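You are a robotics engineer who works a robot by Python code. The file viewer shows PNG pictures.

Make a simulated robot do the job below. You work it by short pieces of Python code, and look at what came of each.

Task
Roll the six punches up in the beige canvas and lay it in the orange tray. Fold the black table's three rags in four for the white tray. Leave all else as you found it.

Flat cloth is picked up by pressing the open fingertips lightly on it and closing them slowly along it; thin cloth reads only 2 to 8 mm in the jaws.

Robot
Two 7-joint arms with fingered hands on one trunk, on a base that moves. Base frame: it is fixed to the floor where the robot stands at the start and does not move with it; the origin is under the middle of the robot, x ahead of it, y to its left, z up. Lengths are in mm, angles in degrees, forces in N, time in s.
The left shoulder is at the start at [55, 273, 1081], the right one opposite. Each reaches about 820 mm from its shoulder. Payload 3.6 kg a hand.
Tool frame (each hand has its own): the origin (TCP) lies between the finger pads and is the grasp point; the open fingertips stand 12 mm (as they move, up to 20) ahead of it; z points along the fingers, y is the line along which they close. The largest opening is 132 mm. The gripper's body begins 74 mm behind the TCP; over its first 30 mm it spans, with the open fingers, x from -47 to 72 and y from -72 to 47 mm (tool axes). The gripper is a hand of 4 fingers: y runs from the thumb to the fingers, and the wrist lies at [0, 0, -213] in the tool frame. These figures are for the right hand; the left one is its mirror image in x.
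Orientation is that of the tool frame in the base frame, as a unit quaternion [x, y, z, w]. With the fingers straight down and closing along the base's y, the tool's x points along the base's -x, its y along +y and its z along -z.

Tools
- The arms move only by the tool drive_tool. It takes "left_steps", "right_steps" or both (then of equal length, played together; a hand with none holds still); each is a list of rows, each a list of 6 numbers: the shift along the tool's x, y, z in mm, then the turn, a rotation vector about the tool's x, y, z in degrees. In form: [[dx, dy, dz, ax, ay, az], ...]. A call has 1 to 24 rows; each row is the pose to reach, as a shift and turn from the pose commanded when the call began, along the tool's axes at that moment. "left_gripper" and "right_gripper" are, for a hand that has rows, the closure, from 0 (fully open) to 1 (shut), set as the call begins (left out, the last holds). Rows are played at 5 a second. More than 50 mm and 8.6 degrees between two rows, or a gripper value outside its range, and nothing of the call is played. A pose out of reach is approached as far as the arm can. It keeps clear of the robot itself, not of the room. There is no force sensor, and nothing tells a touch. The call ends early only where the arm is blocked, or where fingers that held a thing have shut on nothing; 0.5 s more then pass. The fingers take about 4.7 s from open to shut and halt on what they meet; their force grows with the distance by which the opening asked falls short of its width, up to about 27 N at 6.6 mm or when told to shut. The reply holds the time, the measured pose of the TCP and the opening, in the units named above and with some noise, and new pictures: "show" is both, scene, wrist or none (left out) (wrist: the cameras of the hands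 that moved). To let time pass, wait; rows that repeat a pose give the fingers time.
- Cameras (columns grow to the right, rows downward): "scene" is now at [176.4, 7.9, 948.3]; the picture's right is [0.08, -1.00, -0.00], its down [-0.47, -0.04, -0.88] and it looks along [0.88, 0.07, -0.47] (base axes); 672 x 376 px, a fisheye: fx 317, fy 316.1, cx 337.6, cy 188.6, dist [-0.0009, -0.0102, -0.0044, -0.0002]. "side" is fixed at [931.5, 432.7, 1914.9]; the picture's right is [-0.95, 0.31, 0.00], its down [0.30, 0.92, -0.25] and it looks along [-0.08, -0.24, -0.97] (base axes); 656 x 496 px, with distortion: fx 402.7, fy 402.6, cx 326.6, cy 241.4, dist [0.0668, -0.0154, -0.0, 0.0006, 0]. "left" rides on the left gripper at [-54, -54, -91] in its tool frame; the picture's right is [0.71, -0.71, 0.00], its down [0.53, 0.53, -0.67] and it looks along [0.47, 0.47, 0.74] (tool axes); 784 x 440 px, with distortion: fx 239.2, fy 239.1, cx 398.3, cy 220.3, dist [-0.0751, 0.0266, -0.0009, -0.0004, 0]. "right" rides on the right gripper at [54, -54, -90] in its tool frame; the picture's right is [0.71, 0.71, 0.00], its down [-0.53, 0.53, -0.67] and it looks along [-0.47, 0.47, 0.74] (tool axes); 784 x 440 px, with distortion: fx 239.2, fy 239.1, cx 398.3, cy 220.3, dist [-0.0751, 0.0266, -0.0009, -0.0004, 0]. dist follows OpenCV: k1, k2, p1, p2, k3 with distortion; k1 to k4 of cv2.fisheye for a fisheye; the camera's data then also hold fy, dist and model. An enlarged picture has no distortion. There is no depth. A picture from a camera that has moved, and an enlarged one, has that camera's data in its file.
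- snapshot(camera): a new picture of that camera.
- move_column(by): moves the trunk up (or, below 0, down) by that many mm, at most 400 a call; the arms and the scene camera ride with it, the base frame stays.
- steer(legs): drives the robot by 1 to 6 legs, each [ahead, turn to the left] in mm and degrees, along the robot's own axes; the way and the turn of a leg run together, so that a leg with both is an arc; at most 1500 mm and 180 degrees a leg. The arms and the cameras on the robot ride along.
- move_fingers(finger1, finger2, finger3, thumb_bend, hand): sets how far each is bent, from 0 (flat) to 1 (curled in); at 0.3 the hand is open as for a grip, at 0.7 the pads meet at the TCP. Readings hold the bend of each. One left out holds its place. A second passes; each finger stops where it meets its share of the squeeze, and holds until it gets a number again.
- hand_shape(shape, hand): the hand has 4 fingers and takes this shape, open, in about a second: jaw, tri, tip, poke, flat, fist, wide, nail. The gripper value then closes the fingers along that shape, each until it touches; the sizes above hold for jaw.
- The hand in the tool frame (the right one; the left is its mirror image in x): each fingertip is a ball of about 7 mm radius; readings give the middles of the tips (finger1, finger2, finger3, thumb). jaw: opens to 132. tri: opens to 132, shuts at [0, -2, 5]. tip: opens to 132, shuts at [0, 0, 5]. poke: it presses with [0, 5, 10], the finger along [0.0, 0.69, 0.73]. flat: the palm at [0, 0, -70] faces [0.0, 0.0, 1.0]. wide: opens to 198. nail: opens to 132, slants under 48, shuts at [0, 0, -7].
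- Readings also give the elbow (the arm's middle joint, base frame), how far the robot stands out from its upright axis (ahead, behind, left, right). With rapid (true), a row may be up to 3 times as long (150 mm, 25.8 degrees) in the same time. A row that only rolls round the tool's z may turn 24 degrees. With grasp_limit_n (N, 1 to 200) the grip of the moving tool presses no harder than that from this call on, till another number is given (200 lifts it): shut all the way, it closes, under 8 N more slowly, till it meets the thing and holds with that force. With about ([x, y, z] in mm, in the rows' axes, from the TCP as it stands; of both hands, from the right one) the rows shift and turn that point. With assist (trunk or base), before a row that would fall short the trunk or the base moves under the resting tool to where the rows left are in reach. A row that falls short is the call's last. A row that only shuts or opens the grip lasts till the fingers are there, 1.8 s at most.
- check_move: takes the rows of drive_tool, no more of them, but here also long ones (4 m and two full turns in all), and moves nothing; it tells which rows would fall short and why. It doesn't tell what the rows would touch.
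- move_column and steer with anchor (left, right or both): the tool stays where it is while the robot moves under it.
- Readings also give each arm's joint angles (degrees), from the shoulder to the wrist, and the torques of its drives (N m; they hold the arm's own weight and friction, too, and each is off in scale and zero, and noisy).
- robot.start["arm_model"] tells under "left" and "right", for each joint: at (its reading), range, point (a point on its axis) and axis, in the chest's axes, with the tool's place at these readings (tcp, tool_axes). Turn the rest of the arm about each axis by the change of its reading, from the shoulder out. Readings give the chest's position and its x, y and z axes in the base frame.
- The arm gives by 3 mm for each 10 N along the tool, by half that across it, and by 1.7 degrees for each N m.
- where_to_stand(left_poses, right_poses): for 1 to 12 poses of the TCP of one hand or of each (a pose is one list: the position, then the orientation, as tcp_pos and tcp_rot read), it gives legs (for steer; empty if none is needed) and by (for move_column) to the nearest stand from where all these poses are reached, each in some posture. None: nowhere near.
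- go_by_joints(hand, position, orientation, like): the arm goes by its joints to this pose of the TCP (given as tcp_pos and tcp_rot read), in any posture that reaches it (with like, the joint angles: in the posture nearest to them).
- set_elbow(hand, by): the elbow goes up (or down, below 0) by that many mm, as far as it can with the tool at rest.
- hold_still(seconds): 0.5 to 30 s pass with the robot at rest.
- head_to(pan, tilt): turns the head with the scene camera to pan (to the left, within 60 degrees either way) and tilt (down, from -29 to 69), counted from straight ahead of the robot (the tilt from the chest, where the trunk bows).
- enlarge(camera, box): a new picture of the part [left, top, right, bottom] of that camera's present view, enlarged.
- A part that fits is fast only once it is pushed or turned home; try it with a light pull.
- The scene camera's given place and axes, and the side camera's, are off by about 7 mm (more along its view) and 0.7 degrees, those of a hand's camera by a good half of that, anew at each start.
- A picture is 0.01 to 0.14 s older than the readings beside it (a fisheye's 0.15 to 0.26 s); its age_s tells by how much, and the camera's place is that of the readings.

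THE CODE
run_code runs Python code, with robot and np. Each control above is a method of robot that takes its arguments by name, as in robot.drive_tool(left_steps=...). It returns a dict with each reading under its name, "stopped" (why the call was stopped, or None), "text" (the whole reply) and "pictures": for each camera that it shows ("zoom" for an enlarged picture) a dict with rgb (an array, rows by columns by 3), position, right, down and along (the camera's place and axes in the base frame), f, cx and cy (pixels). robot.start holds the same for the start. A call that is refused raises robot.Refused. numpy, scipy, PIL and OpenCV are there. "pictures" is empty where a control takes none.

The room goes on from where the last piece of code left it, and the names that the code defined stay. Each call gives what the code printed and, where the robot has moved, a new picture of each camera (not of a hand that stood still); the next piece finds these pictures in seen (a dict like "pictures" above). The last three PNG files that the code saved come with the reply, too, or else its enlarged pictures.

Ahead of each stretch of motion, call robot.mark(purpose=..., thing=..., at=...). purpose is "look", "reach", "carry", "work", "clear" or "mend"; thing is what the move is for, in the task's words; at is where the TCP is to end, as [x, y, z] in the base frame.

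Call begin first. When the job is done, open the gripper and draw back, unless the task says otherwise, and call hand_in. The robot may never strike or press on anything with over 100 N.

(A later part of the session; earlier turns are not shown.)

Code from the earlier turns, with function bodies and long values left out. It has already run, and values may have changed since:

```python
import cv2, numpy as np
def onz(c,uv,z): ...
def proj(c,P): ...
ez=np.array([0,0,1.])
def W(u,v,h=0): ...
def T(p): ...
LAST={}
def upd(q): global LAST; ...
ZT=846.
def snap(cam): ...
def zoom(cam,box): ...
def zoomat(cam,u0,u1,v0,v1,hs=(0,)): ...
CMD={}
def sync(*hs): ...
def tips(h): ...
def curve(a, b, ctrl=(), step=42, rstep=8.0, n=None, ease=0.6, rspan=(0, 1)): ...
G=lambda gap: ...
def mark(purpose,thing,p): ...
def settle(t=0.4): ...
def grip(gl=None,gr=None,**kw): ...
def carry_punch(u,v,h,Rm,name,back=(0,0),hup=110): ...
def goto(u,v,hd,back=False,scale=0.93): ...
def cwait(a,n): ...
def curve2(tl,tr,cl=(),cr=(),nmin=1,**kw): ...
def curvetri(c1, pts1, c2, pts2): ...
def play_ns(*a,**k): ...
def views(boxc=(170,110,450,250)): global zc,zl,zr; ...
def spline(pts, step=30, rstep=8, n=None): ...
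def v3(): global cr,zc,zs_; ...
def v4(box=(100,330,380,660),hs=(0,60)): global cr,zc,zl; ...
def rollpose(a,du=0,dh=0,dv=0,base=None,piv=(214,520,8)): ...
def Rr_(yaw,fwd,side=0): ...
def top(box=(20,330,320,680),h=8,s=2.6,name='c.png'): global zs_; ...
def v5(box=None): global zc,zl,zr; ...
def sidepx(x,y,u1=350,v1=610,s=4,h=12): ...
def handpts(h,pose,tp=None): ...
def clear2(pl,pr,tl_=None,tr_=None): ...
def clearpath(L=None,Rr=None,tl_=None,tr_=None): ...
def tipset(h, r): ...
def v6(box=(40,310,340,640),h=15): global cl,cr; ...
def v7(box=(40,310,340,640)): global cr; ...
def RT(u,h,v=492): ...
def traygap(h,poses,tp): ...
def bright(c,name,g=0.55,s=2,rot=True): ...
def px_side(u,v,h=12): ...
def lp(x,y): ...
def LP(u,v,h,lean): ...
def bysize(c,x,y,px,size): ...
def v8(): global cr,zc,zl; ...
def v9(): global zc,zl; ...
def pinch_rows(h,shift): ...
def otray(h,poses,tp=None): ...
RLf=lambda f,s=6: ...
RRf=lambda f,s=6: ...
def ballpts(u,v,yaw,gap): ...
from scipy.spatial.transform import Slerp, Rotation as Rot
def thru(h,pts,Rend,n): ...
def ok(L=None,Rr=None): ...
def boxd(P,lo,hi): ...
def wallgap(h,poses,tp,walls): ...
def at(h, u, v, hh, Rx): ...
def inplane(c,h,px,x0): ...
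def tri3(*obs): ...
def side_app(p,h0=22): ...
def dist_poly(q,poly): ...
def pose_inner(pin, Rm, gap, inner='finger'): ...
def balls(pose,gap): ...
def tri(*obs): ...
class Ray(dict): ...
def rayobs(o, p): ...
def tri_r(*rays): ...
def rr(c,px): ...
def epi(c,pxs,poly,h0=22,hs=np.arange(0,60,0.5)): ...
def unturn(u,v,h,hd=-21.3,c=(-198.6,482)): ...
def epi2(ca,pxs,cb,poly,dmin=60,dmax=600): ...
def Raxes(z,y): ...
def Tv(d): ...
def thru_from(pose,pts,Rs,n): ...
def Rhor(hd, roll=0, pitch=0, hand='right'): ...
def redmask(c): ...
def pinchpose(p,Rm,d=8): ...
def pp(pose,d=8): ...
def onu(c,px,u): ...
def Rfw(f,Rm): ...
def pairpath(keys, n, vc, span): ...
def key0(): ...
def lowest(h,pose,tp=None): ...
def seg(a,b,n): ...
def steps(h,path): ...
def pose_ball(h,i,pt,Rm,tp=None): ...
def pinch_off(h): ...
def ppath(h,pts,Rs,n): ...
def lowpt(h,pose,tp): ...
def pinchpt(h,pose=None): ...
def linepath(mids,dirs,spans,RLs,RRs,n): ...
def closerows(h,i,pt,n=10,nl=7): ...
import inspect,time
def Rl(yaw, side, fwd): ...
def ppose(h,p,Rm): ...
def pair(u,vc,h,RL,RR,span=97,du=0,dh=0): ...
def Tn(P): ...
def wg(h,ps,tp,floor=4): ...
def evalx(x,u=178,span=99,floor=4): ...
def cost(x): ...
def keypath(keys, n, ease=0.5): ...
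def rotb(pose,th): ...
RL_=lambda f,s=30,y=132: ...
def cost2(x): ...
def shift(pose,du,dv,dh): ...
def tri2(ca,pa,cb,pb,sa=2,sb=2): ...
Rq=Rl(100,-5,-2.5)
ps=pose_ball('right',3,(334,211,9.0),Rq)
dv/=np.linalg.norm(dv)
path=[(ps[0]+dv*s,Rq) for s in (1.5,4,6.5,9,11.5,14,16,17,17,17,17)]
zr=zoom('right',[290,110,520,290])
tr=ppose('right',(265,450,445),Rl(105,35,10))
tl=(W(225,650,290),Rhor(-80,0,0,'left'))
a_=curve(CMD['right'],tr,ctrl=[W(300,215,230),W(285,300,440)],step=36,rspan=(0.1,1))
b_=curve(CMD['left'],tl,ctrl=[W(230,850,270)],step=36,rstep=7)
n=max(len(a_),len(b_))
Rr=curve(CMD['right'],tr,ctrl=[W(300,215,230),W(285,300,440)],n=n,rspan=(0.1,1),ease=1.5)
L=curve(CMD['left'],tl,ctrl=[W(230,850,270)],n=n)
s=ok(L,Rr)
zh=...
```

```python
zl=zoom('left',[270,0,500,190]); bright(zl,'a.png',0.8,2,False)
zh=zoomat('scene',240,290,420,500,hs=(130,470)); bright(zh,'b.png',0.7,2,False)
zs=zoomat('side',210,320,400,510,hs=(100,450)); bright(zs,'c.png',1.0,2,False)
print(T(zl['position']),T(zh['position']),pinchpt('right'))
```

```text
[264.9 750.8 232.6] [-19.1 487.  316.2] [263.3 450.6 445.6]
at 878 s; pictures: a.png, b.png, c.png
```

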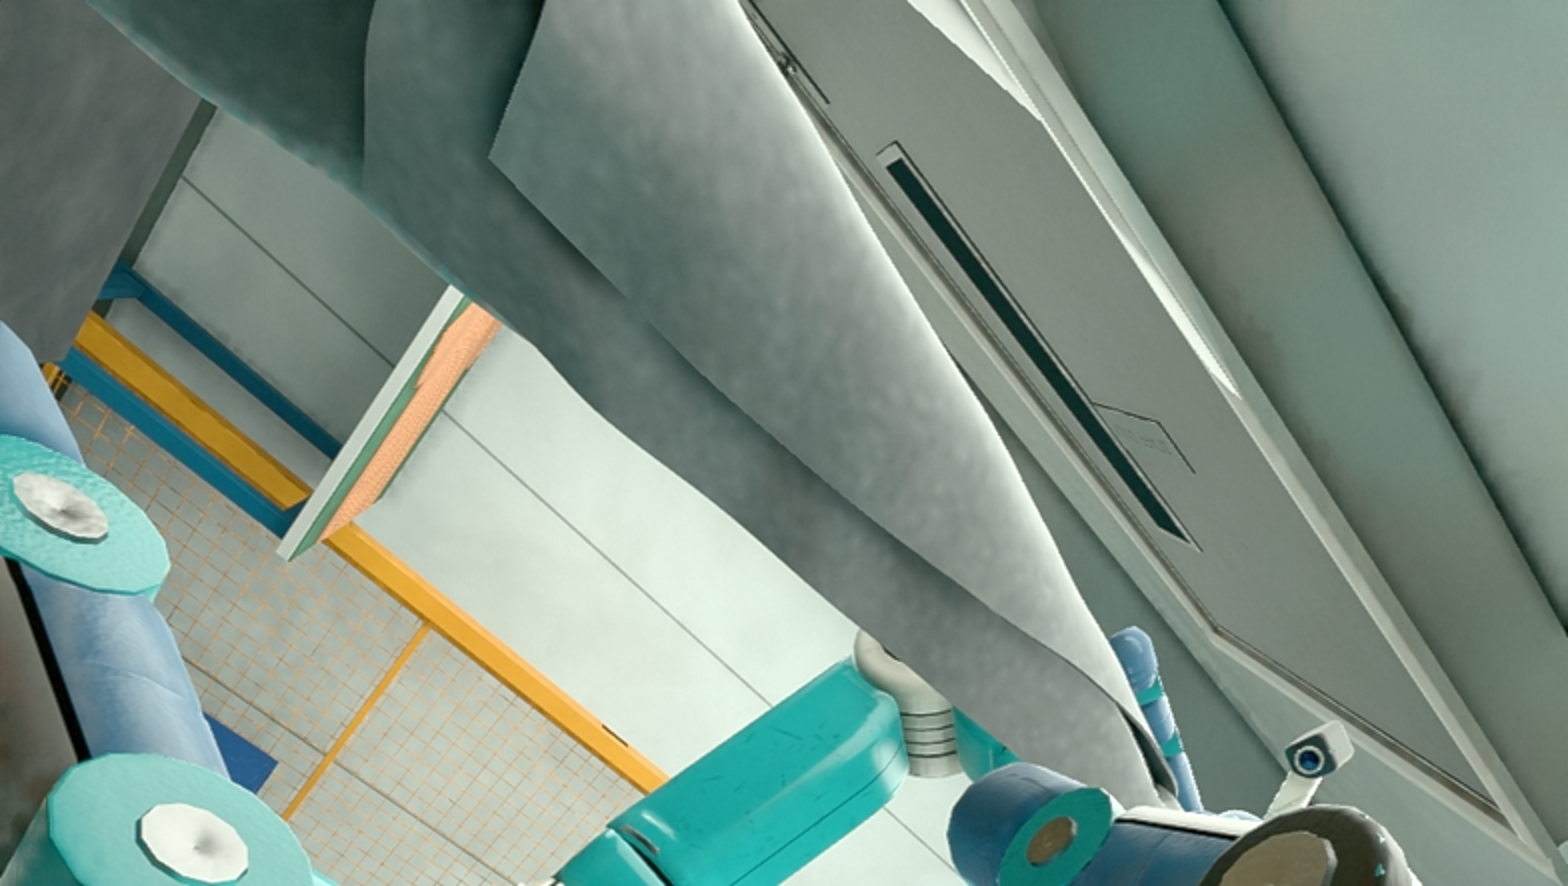

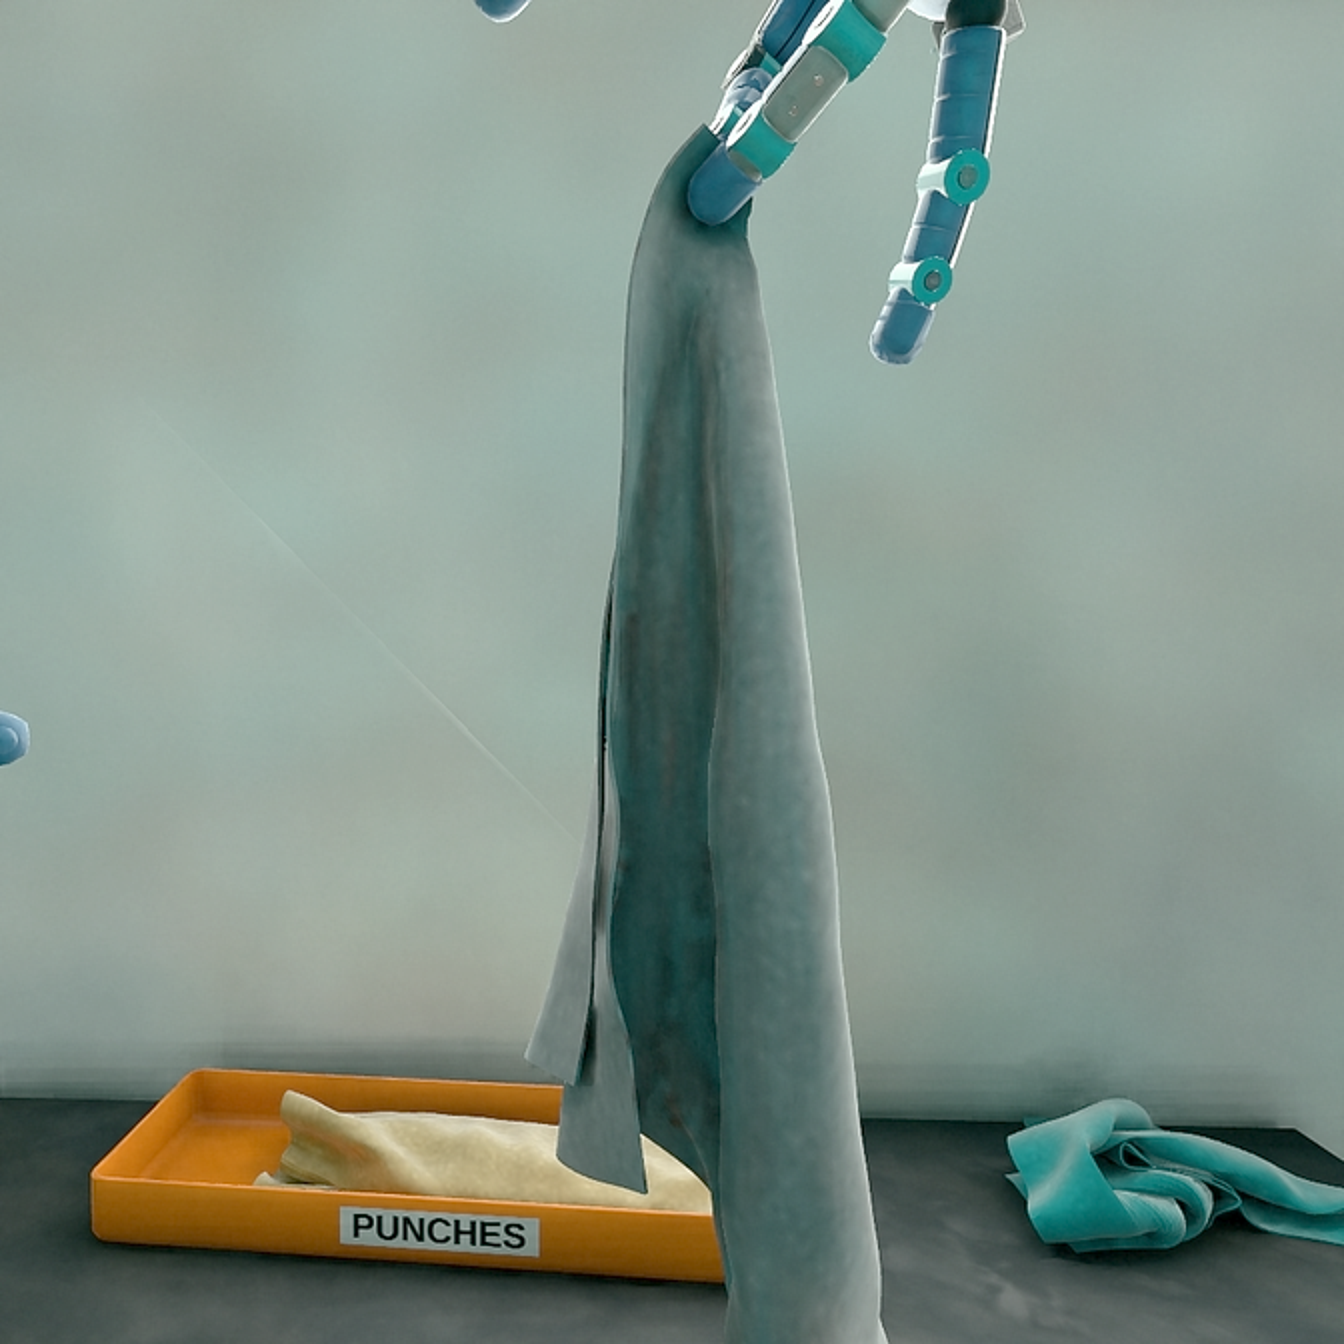

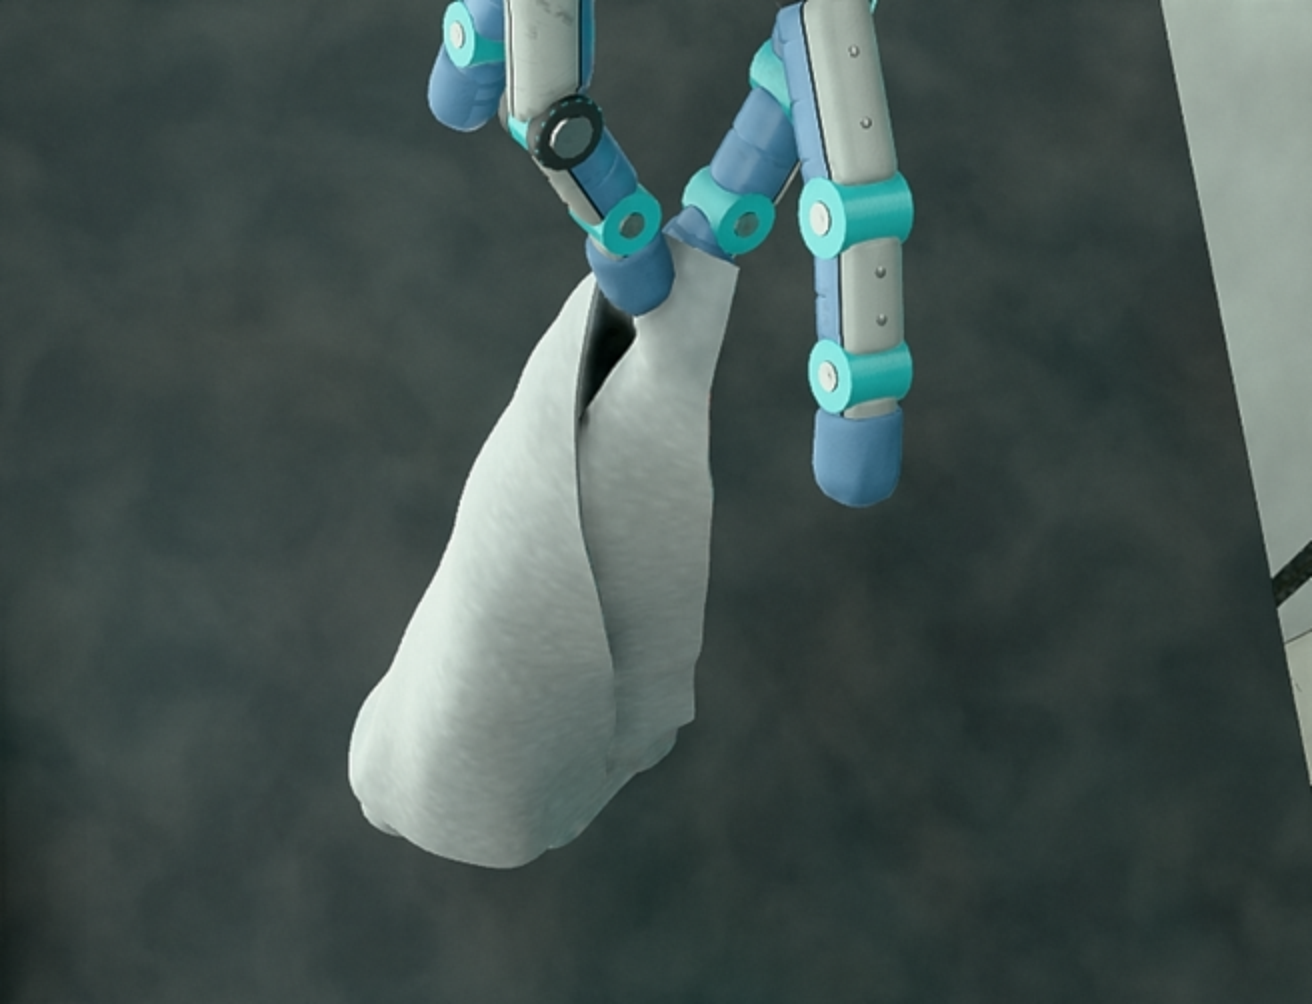

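```python
print('K1',tri2(zh,(703,124),zs,(739,267)))
print('K2',tri2(zh,(646,1192),zl,(364,196)),tri2(zh,(646,1192),zs,(694,718)))
print('K4',tri2(zh,(575,1085),zl,(489,157)))
hemH=np.array([(703,124),(670,165),(640,225),(628,290),(622,400),(618,520),(612,640),(610,740),(617,820),(613,900),(612,980),(628,1040),(638,1120),(646,1192)])/2
print('K2 hem by left cam'); epi2(zl,np.array([(364,196),(450,284),(520,335),(580,398),(650,455),(750,535),(850,620),(950,705),(1010,760)])/2,zh,hemH,150,500)
print('K2 hem by side'); epi2(zs,np.array([(739,267),(722,330),(710,400),(712,490),(706,580),(695,665),(694,718)])/2,zh,hemH,500,1100)
print('K4 hem'); epi2(zl,np.array([(489,157),(600,272),(700,370),(800,462),(900,540),(1000,615),(1100,690)])/2,zh,np.array([(575,1085),(588,1020),(594,940),(600,800),(603,680),(612,570),(622,470)])/2,150,500)
```

```text
K1 (array([250.2, 450.4, 451.5]), [0.0, 0.0])
K2 (array([228.4, 464.4, 173.8]), [1.7, 1.7]) (array([225.7, 462.9, 174.1]), [2.1, 2.1])
K4 (array([252.5, 482.5, 190.5]), [1.9, 1.9])
K2 hem by left cam
[182.  98.] 0.1 [229.4 465.2 175.4]
[225. 142.] 0.4 [229.  467.4 196.3]
[260.  167.5] 0.1 [232.  470.  212.2]
[290. 199.] 0.3 [231.8 473.8 228.7]
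[325.  227.5] 0.1 [233.6 473.5 246.9]
[375.  267.5] 0.5 [236.8 473.5 274.9]
[425. 310.] 0.1 [239.4 474.2 306.6]
[475.  352.5] 0.0 [242.2 472.7 342.8]
[505. 380.] 0.1 [243.3 472.  367.5]
K2 hem by side
[369.5 133.5] 0.1 [250.2 450.5 451.5]
[361. 165.] 0.0 [253.5 459.2 441.5]
[355. 200.] 0.1 [254.7 467.  424.4]
[356. 245.] 0.1 [249.5 471.2 383. ]
[353. 290.] 0.0 [244.1 473.2 328.9]
[347.5 332.5] 0.0 [238.2 472.6 262. ]
[347. 359.] 0.0 [229.9 468.  199.2]
K4 hem
[244.5  78.5] 0.1 [253.3 482.1 192.2]
[300. 136.] 0.1 [253.5 478.5 218. ]
[350. 185.] 0.2 [254.6 477.3 244.1]
[400. 231.] 0.4 [256.7 476.3 272.5]
[450. 270.] 0.1 [261.4 475.5 302. ]
[500.  307.5] 0.3 [267.  472.6 335. ]
[550. 345.] 11.9 [273.3 472.8 370.6]
at 878 s; pictures: none, as the robot has not moved
```

```python
def rotz(p,c,th):
    a=np.radians(th); d=np.array(p,float)-np.array(c,float); return np.array([c[0]+d[0]*np.cos(a)-d[1]*np.sin(a),c[1]+d[0]*np.sin(a)+d[1]*np.cos(a),p[2]])
pc=pinchpt('right'); Qz=Rot.from_rotvec(np.radians(-50)*ez)
tr=ppose('right',pc,Qz*CMD['right'][1])
Mp=rotz((241.5,473.7,318),pc,-50); print(Mp)
Rg=Rhor(-50,10,5,'left'); zg=Rg.apply([0,0,1])
tl=(W(*Mp)-zg*55,Rg)
L,Rr=curve2(tl,tr,step=25,rstep=4.5)
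print(len(L),steps('left',L),steps('right',Rr),clearpath(L,Rr)); s=ok(L,Rr); print(s[:200])
if s.startswith('every'):
    mark('reach','grey rag (middle of the hem)',W(*Mp)); play_ns(L,Rr,gl=G(24)); time.sleep(2.5)
    zl=zoom('left',[280,60,520,300]); bright(zl,'a.png',0.8,2,False)
    zh=zoomat('scene',240,290,420,520,hs=(130,470)); bright(zh,'b.png',0.7,2,False)
    zs=zoomat('side',210,320,420,540,hs=(100,450)); bright(zs,'c.png',1.0,2,False)
```

```text
[267.  482.2 318. ]
13 (np.float64(11.1), np.float64(2.8)) (np.float64(0.2), np.float64(4.3)) [157, 147, 138, 129, 120, 111, 103, 95, 89, 84, 80, 75, 65]
every row is in reach
left fingertips at the last pose, as now bent (base frame): [[733.0, 279.0, 1077.0], [733.0, 256.0, 1173.0], [768.0, 282.0, 1265.0], [780.0, 282.0, 1164.0]]
right fingertips at t
left tcp [232.1 524.1 322.4] err [ 0.4 -0.  -0.4] rot err 0.3 gap 24.8 tip h [232.1 325.2 417.3 318.8] q [ 86.  46. -86. 120. -23. -22.  34.]
right tcp [263.2 446.7 451.6] err [ 0.5 -0.5  0. ] rot err 0.2 gap 0.0 tip h [410.8 442.7 486.2 447. ] q [107.  63. -57. 118.  91. -96. -48.]
at 881 s; pictures: scene, right, left, side, a.png, b.png, c.png
```

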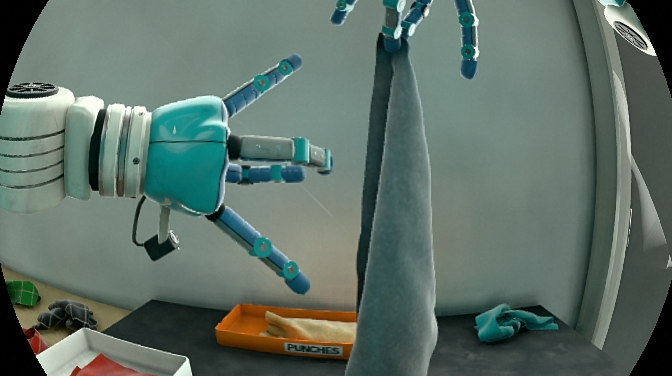

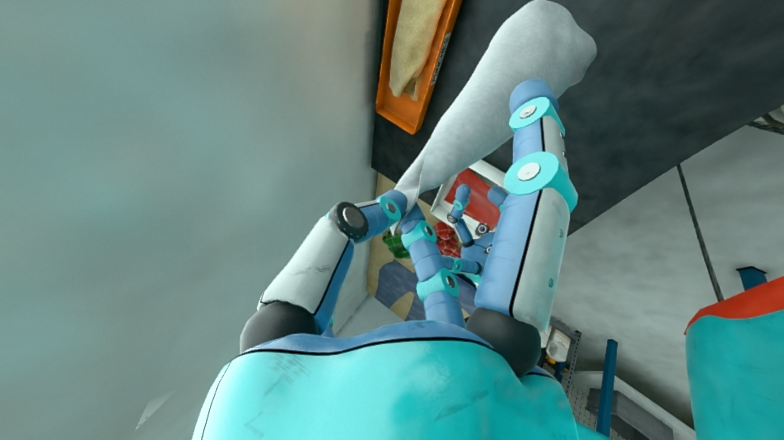

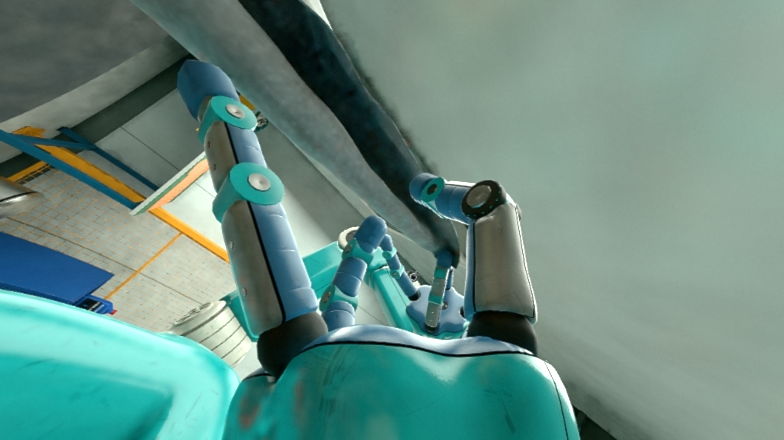

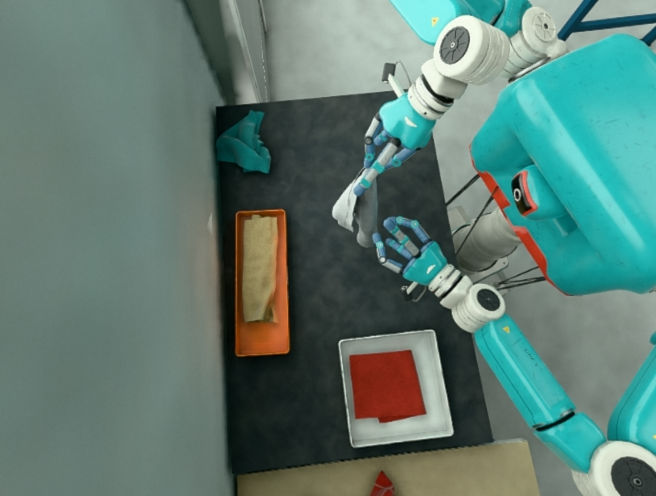

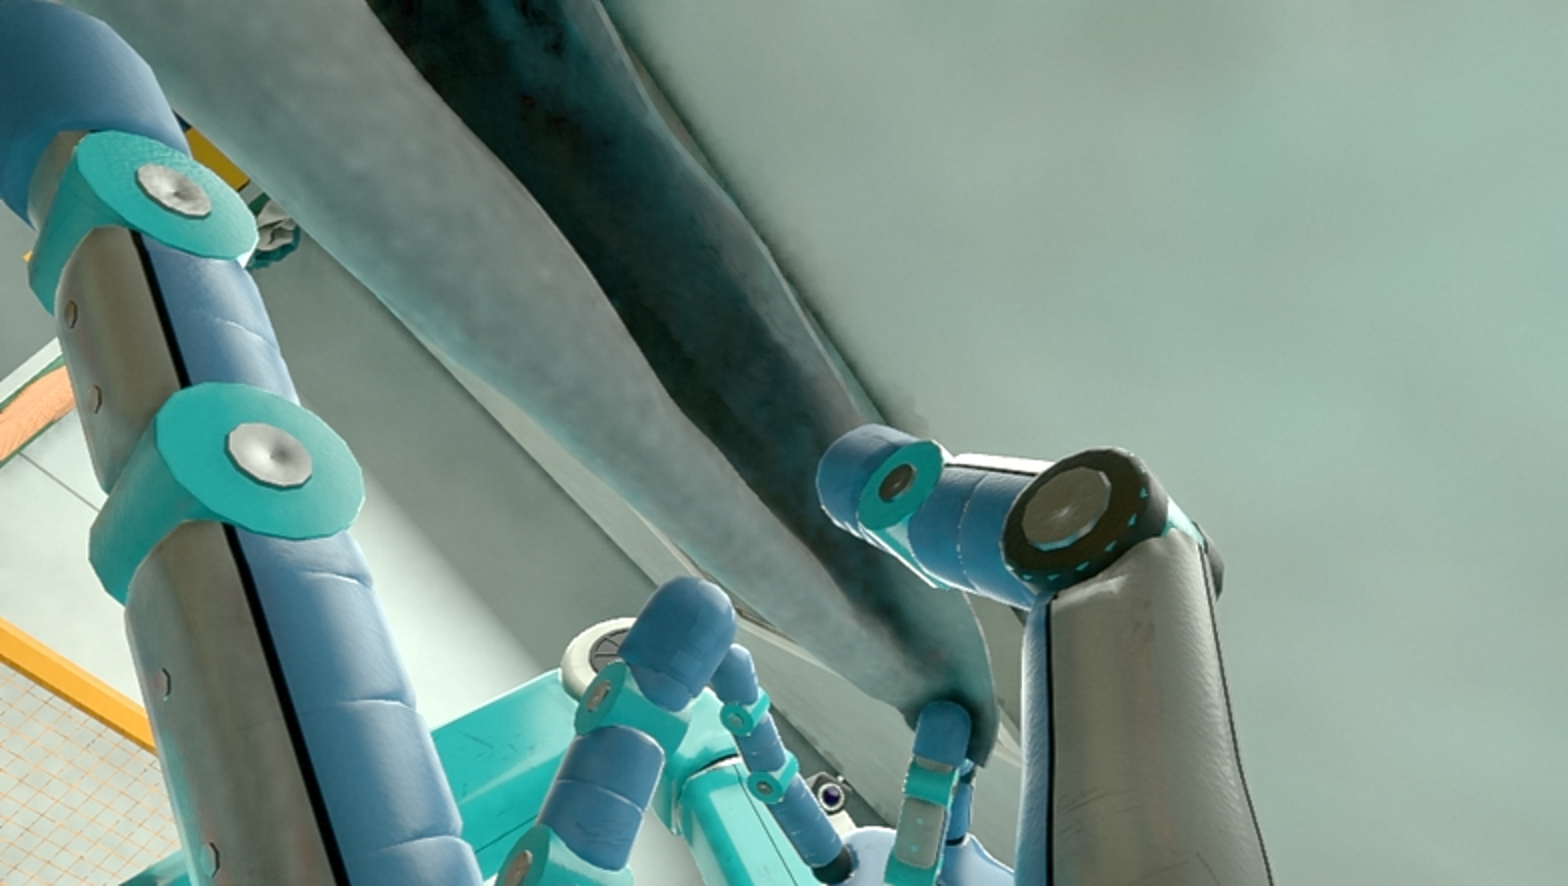

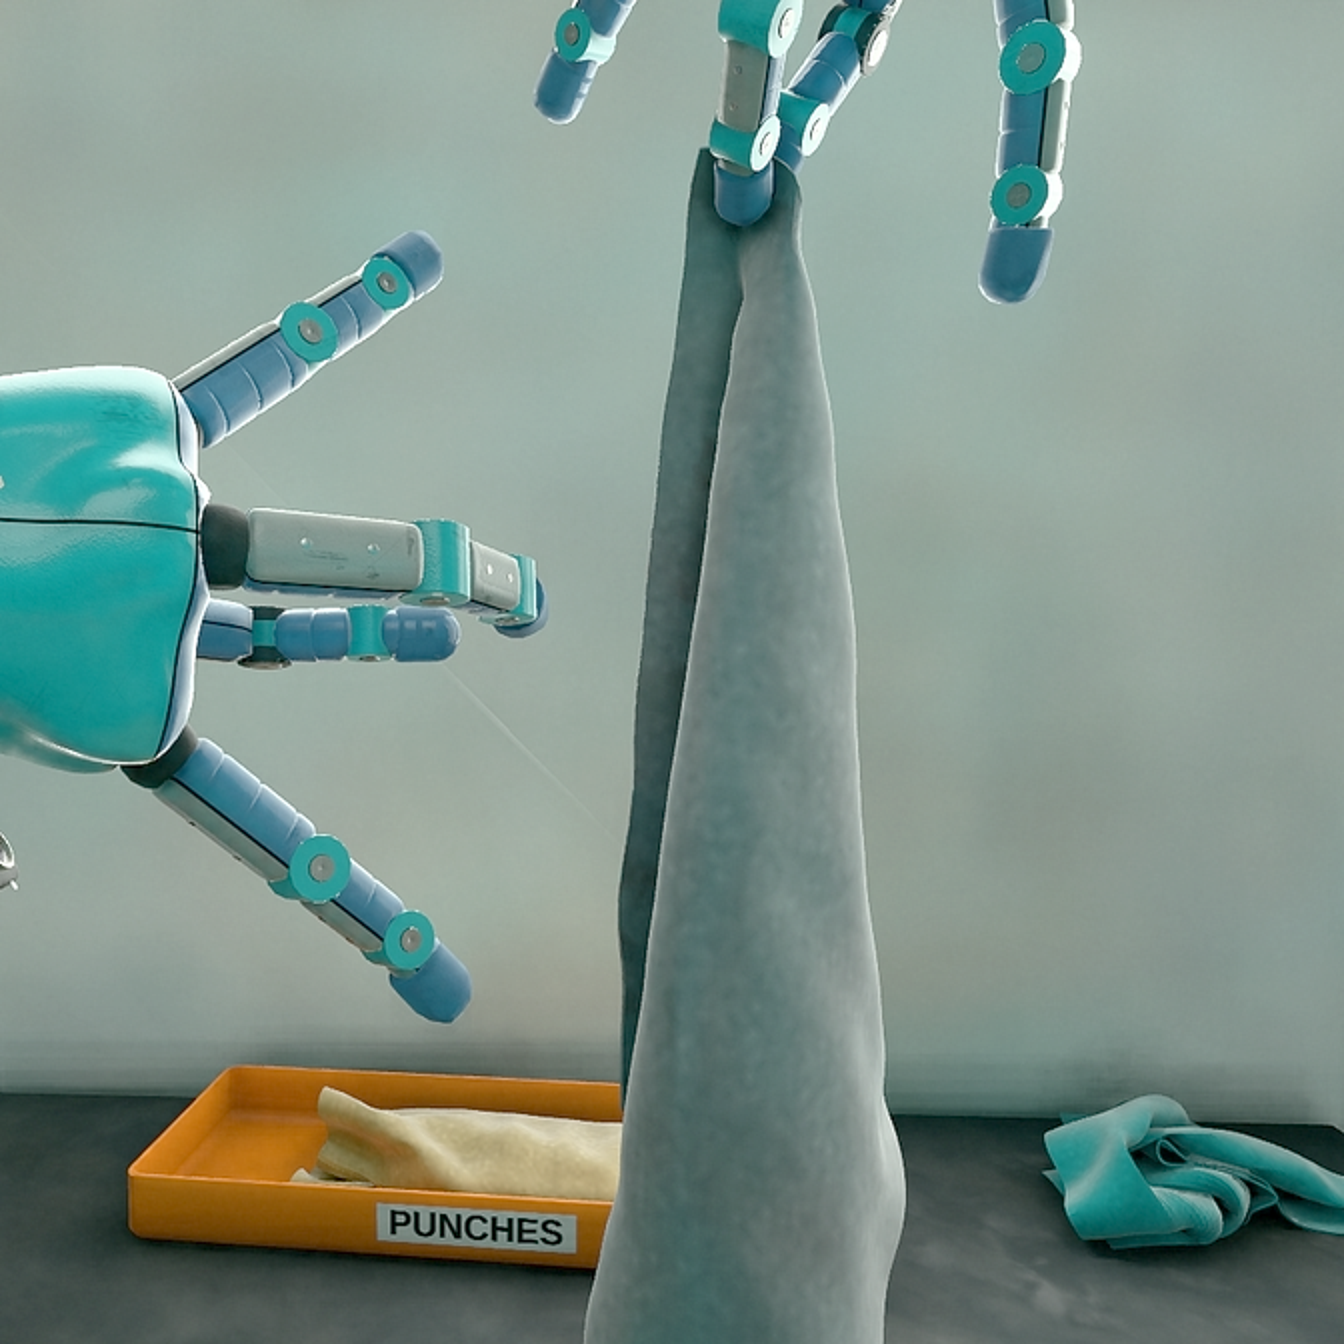

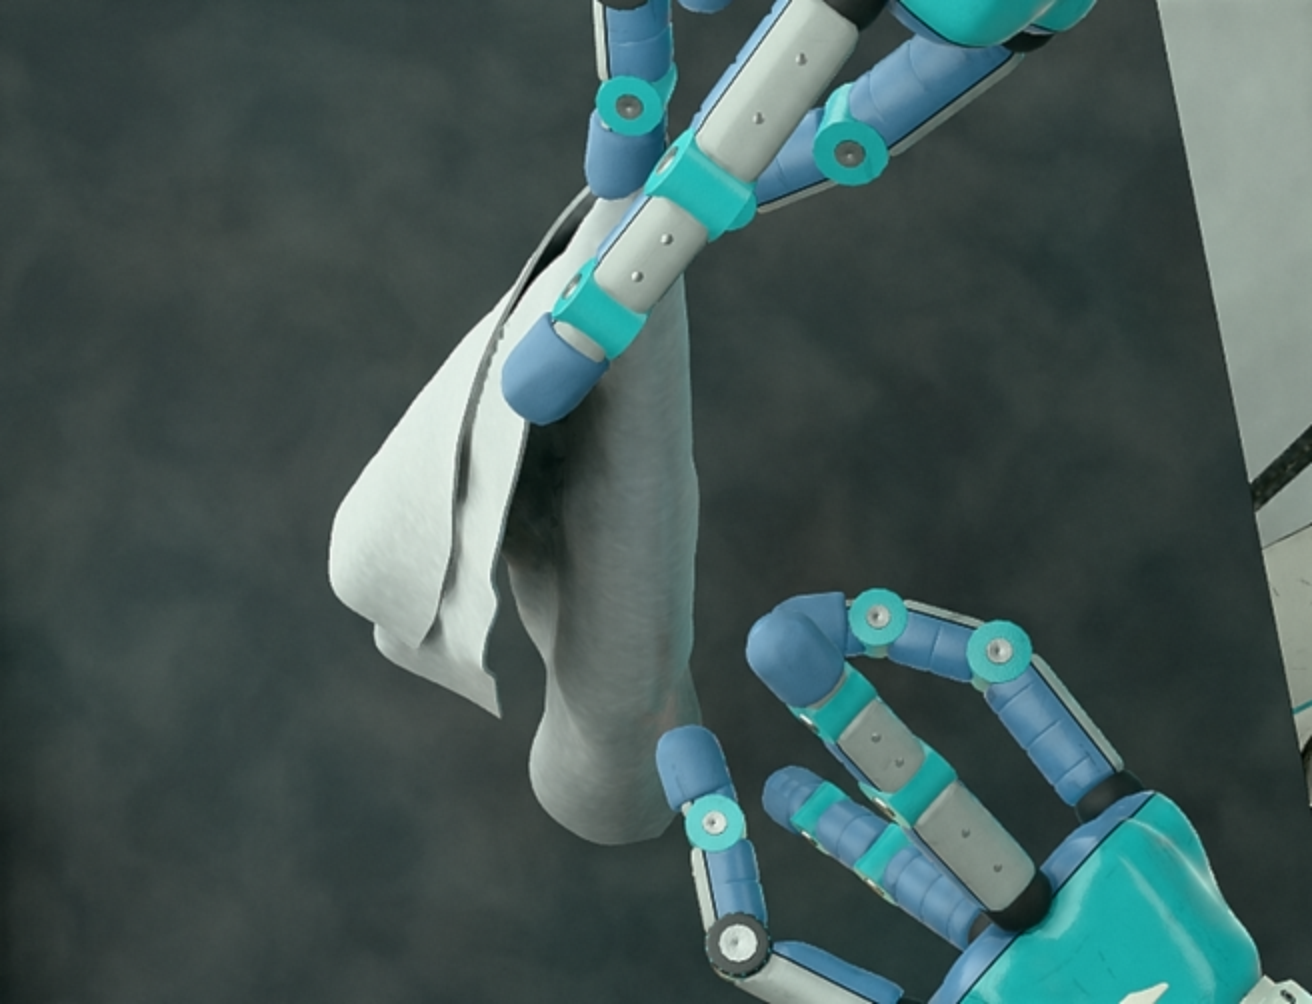

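```python
hemH=np.array([(700,150),(685,250),(668,400),(650,550),(637,690),(630,830),(620,900),(620,950),(624,1080)])/2
print('hem left+head'); epi2(zl,np.array([(592,0),(650,110),(700,178),(760,250),(830,360),(870,420),(965,595),(990,680)])/2,zh,hemH,80,400)
print('hem side+head'); epi2(zs,np.array([(528,425),(518,465),(510,500),(495,570)])/2,zh,hemH,500,1100)
print('K4 hem side+left'); 
print('lip'); epi2(zl,np.array([(500,160),(600,280),(670,395),(740,475),(800,540)])/2,zh,np.array([(737,310),(712,470),(690,650),(665,830),(645,1000)])/2,80,400)
print('thumb',tri2(zh,(432,632),zs,(690,755)),'told',T(tips('left'))[3]); print('f2',tri2(zh,(520,605),zs,(800,618)),T(tips('left'))[1])
print(proj(zh,tips('left')[[1,3]])*2,proj(zs,tips('left')[[1,3]])*2,proj(zl,tips('left')[[1,3]])*2)
print('K1 tip',onz(zh,(700/2,150/2),ZT+451.5) if False else tri2(zh,(700,150),zl,(985,765)))
```

```text
hem left+head
[296.   0.] 0.1 [282.8 477.9 251.4]
[325.  55.] 0.0 [280.7 476.8 268.6]
[350.  89.] 0.3 [281.5 476.4 282. ]
[380. 125.] 0.1 [283.9 475.3 298.7]
[415. 180.] 0.1 [284.3 473.  325.3]
[435. 210.] 0.2 [284.8 471.7 342.3]
[482.5 297.5] 0.1 [282.4 465.4 399.6]
[495. 340.] 0.1 [275.2 462.7 427.8]
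hem side+head
[264.  212.5] 0.1 [284.7 468.6 368.3]
[259.  232.5] 0.0 [285.7 470.9 348.6]
[255. 250.] 0.1 [286.3 472.7 329.8]
[247.5 285. ] 0.1 [287.2 475.7 286.9]
K4 hem side+left
lip
[250.  80.] 0.2 [256.8 468.4 259.7]
[300. 140.] 0.2 [258.6 464.8 284.7]
[335.  197.5] 0.0 [255.9 462.  310. ]
[370.  237.5] 0.2 [257.6 459.2 334.3]
[400. 270.] 0.0 [259.9 456.2 358. ]
thumb (array([250.7, 534. , 315.9]), [0.6, 0.6]) told [248.2 531.9 318.8]
f2 (array([221.7, 506.4, 322.9]), [0.2, 0.2]) [221.2 507.9 325.2]
[[514.8 595.3]
 [436.  622. ]] [[804.1 621.5]
 [699.8 739.3]] [[692.5 616.8]
 [868.5 481.4]]
K1 tip (array([259.5, 460.2, 449.2]), [0.2, 0.2])
at 881 s; pictures: none, as the robot has not moved
```

```python
print(T(zl['position']))
k4=np.array([(420,645),(440,600),(453,540),(456,470),(468,400),(490,335),(530,262)])/2
epi2(zl,np.array([(620,40),(700,165),(790,285),(850,368),(882,412)])/2,zs,k4,80,400)
print('K2 corner, K4 corner by side at known h',T(onz(zs,(500/2,716/2),ZT+174)),T(onz(zs,(420/2,645/2),ZT+190.5)),T(onz(zs,(380/2,650/2),ZT+165)))
for h in (285,300,315,330): print(h,[T(onz(zs,p,ZT+h))[:2] for p in k4[2:5]])
```

```text
[203.8 627.8 265.2]
[310.  20.] 0.1 [293.5 457.7 257.1]
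[350.   82.5] 0.0 [294.2 454.8 282.6]
[395.  142.5] 0.3 [295.4 455.9 313. ]
[425. 184.] 0.2 [295.9 456.7 336.6]
[441. 206.] 0.0 [296.  457.5 350.2]
K2 corner, K4 corner by side at known h [278.6 482.5 174. ] [299.7 464.6 190.5] [309.  457.4 165. ]
285 [array([296.4, 466.3]), array([293.4, 448.3]), array([288.3, 430.2])]
300 [array([297.8, 471.2]), array([295. , 453.5]), array([289.9, 435.8])]
315 [array([299.3, 476.2]), array([296.5, 458.8]), array([291.5, 441.4])]
330 [array([300.8, 481.1]), array([298., 464.]), array([293.1, 447.1])]
at 881 s; pictures: none, as the robot has not moved
```

```python
Rg=Rhor(-66,10,5,'left'); fd=np.array([np.cos(np.radians(-58)),np.sin(np.radians(-58)),0]); fn=np.array([-fd[1],fd[0],0])
Mp=np.array([284,473.5,317.5]); Pp=Mp+10.5*fd+2.5*fn
p2=pinchpose(Pp,Rg,6); p1=pinchpose(Pp-32*fd,Rg,6)
L=curve(CMD['left'],p1,step=16,rstep=5)+seg(p1,p2,4)
tp20=tipset('left',[95,17,95,17]); print(steps('left',L),clearpath(L,None,tp20,None),ok(L)[:30])
play_ns(L,gl=G(20)); print(T(tips('left'))); time.sleep(1)
zl=zoom('left',[300,100,500,300]); bright(zl,'a.png',0.7,2,False)
zh=zoomat('scene',260,300,440,510,hs=(270,370)); bright(zh,'b.png',0.7,2,False)
zs=zoomat('side',240,330,430,520,hs=(290,340)); bright(zs,'c.png',1.0,2,False)
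```

```text
(np.float64(12.9), np.float64(4.3)) [60, 56, 52, 50, 46, 44, 43, 42] every row is in reach
left fin
left tcp [289.6 471.4 317.3] err [ 0.4 -0.  -0.7] rot err 0.4 gap 19.2 tip h [227.1 319.3 407.8 314. ] q [ 79.  31. -72.  92. -30.  11.  32.]
[[268.6 477.4 227.1]
 [277.1 459.1 319.3]
 [304.5 476.3 407.8]
 [305.6 473.5 314. ]]
at 883 s; pictures: scene, left, side, a.png, b.png, c.png
```

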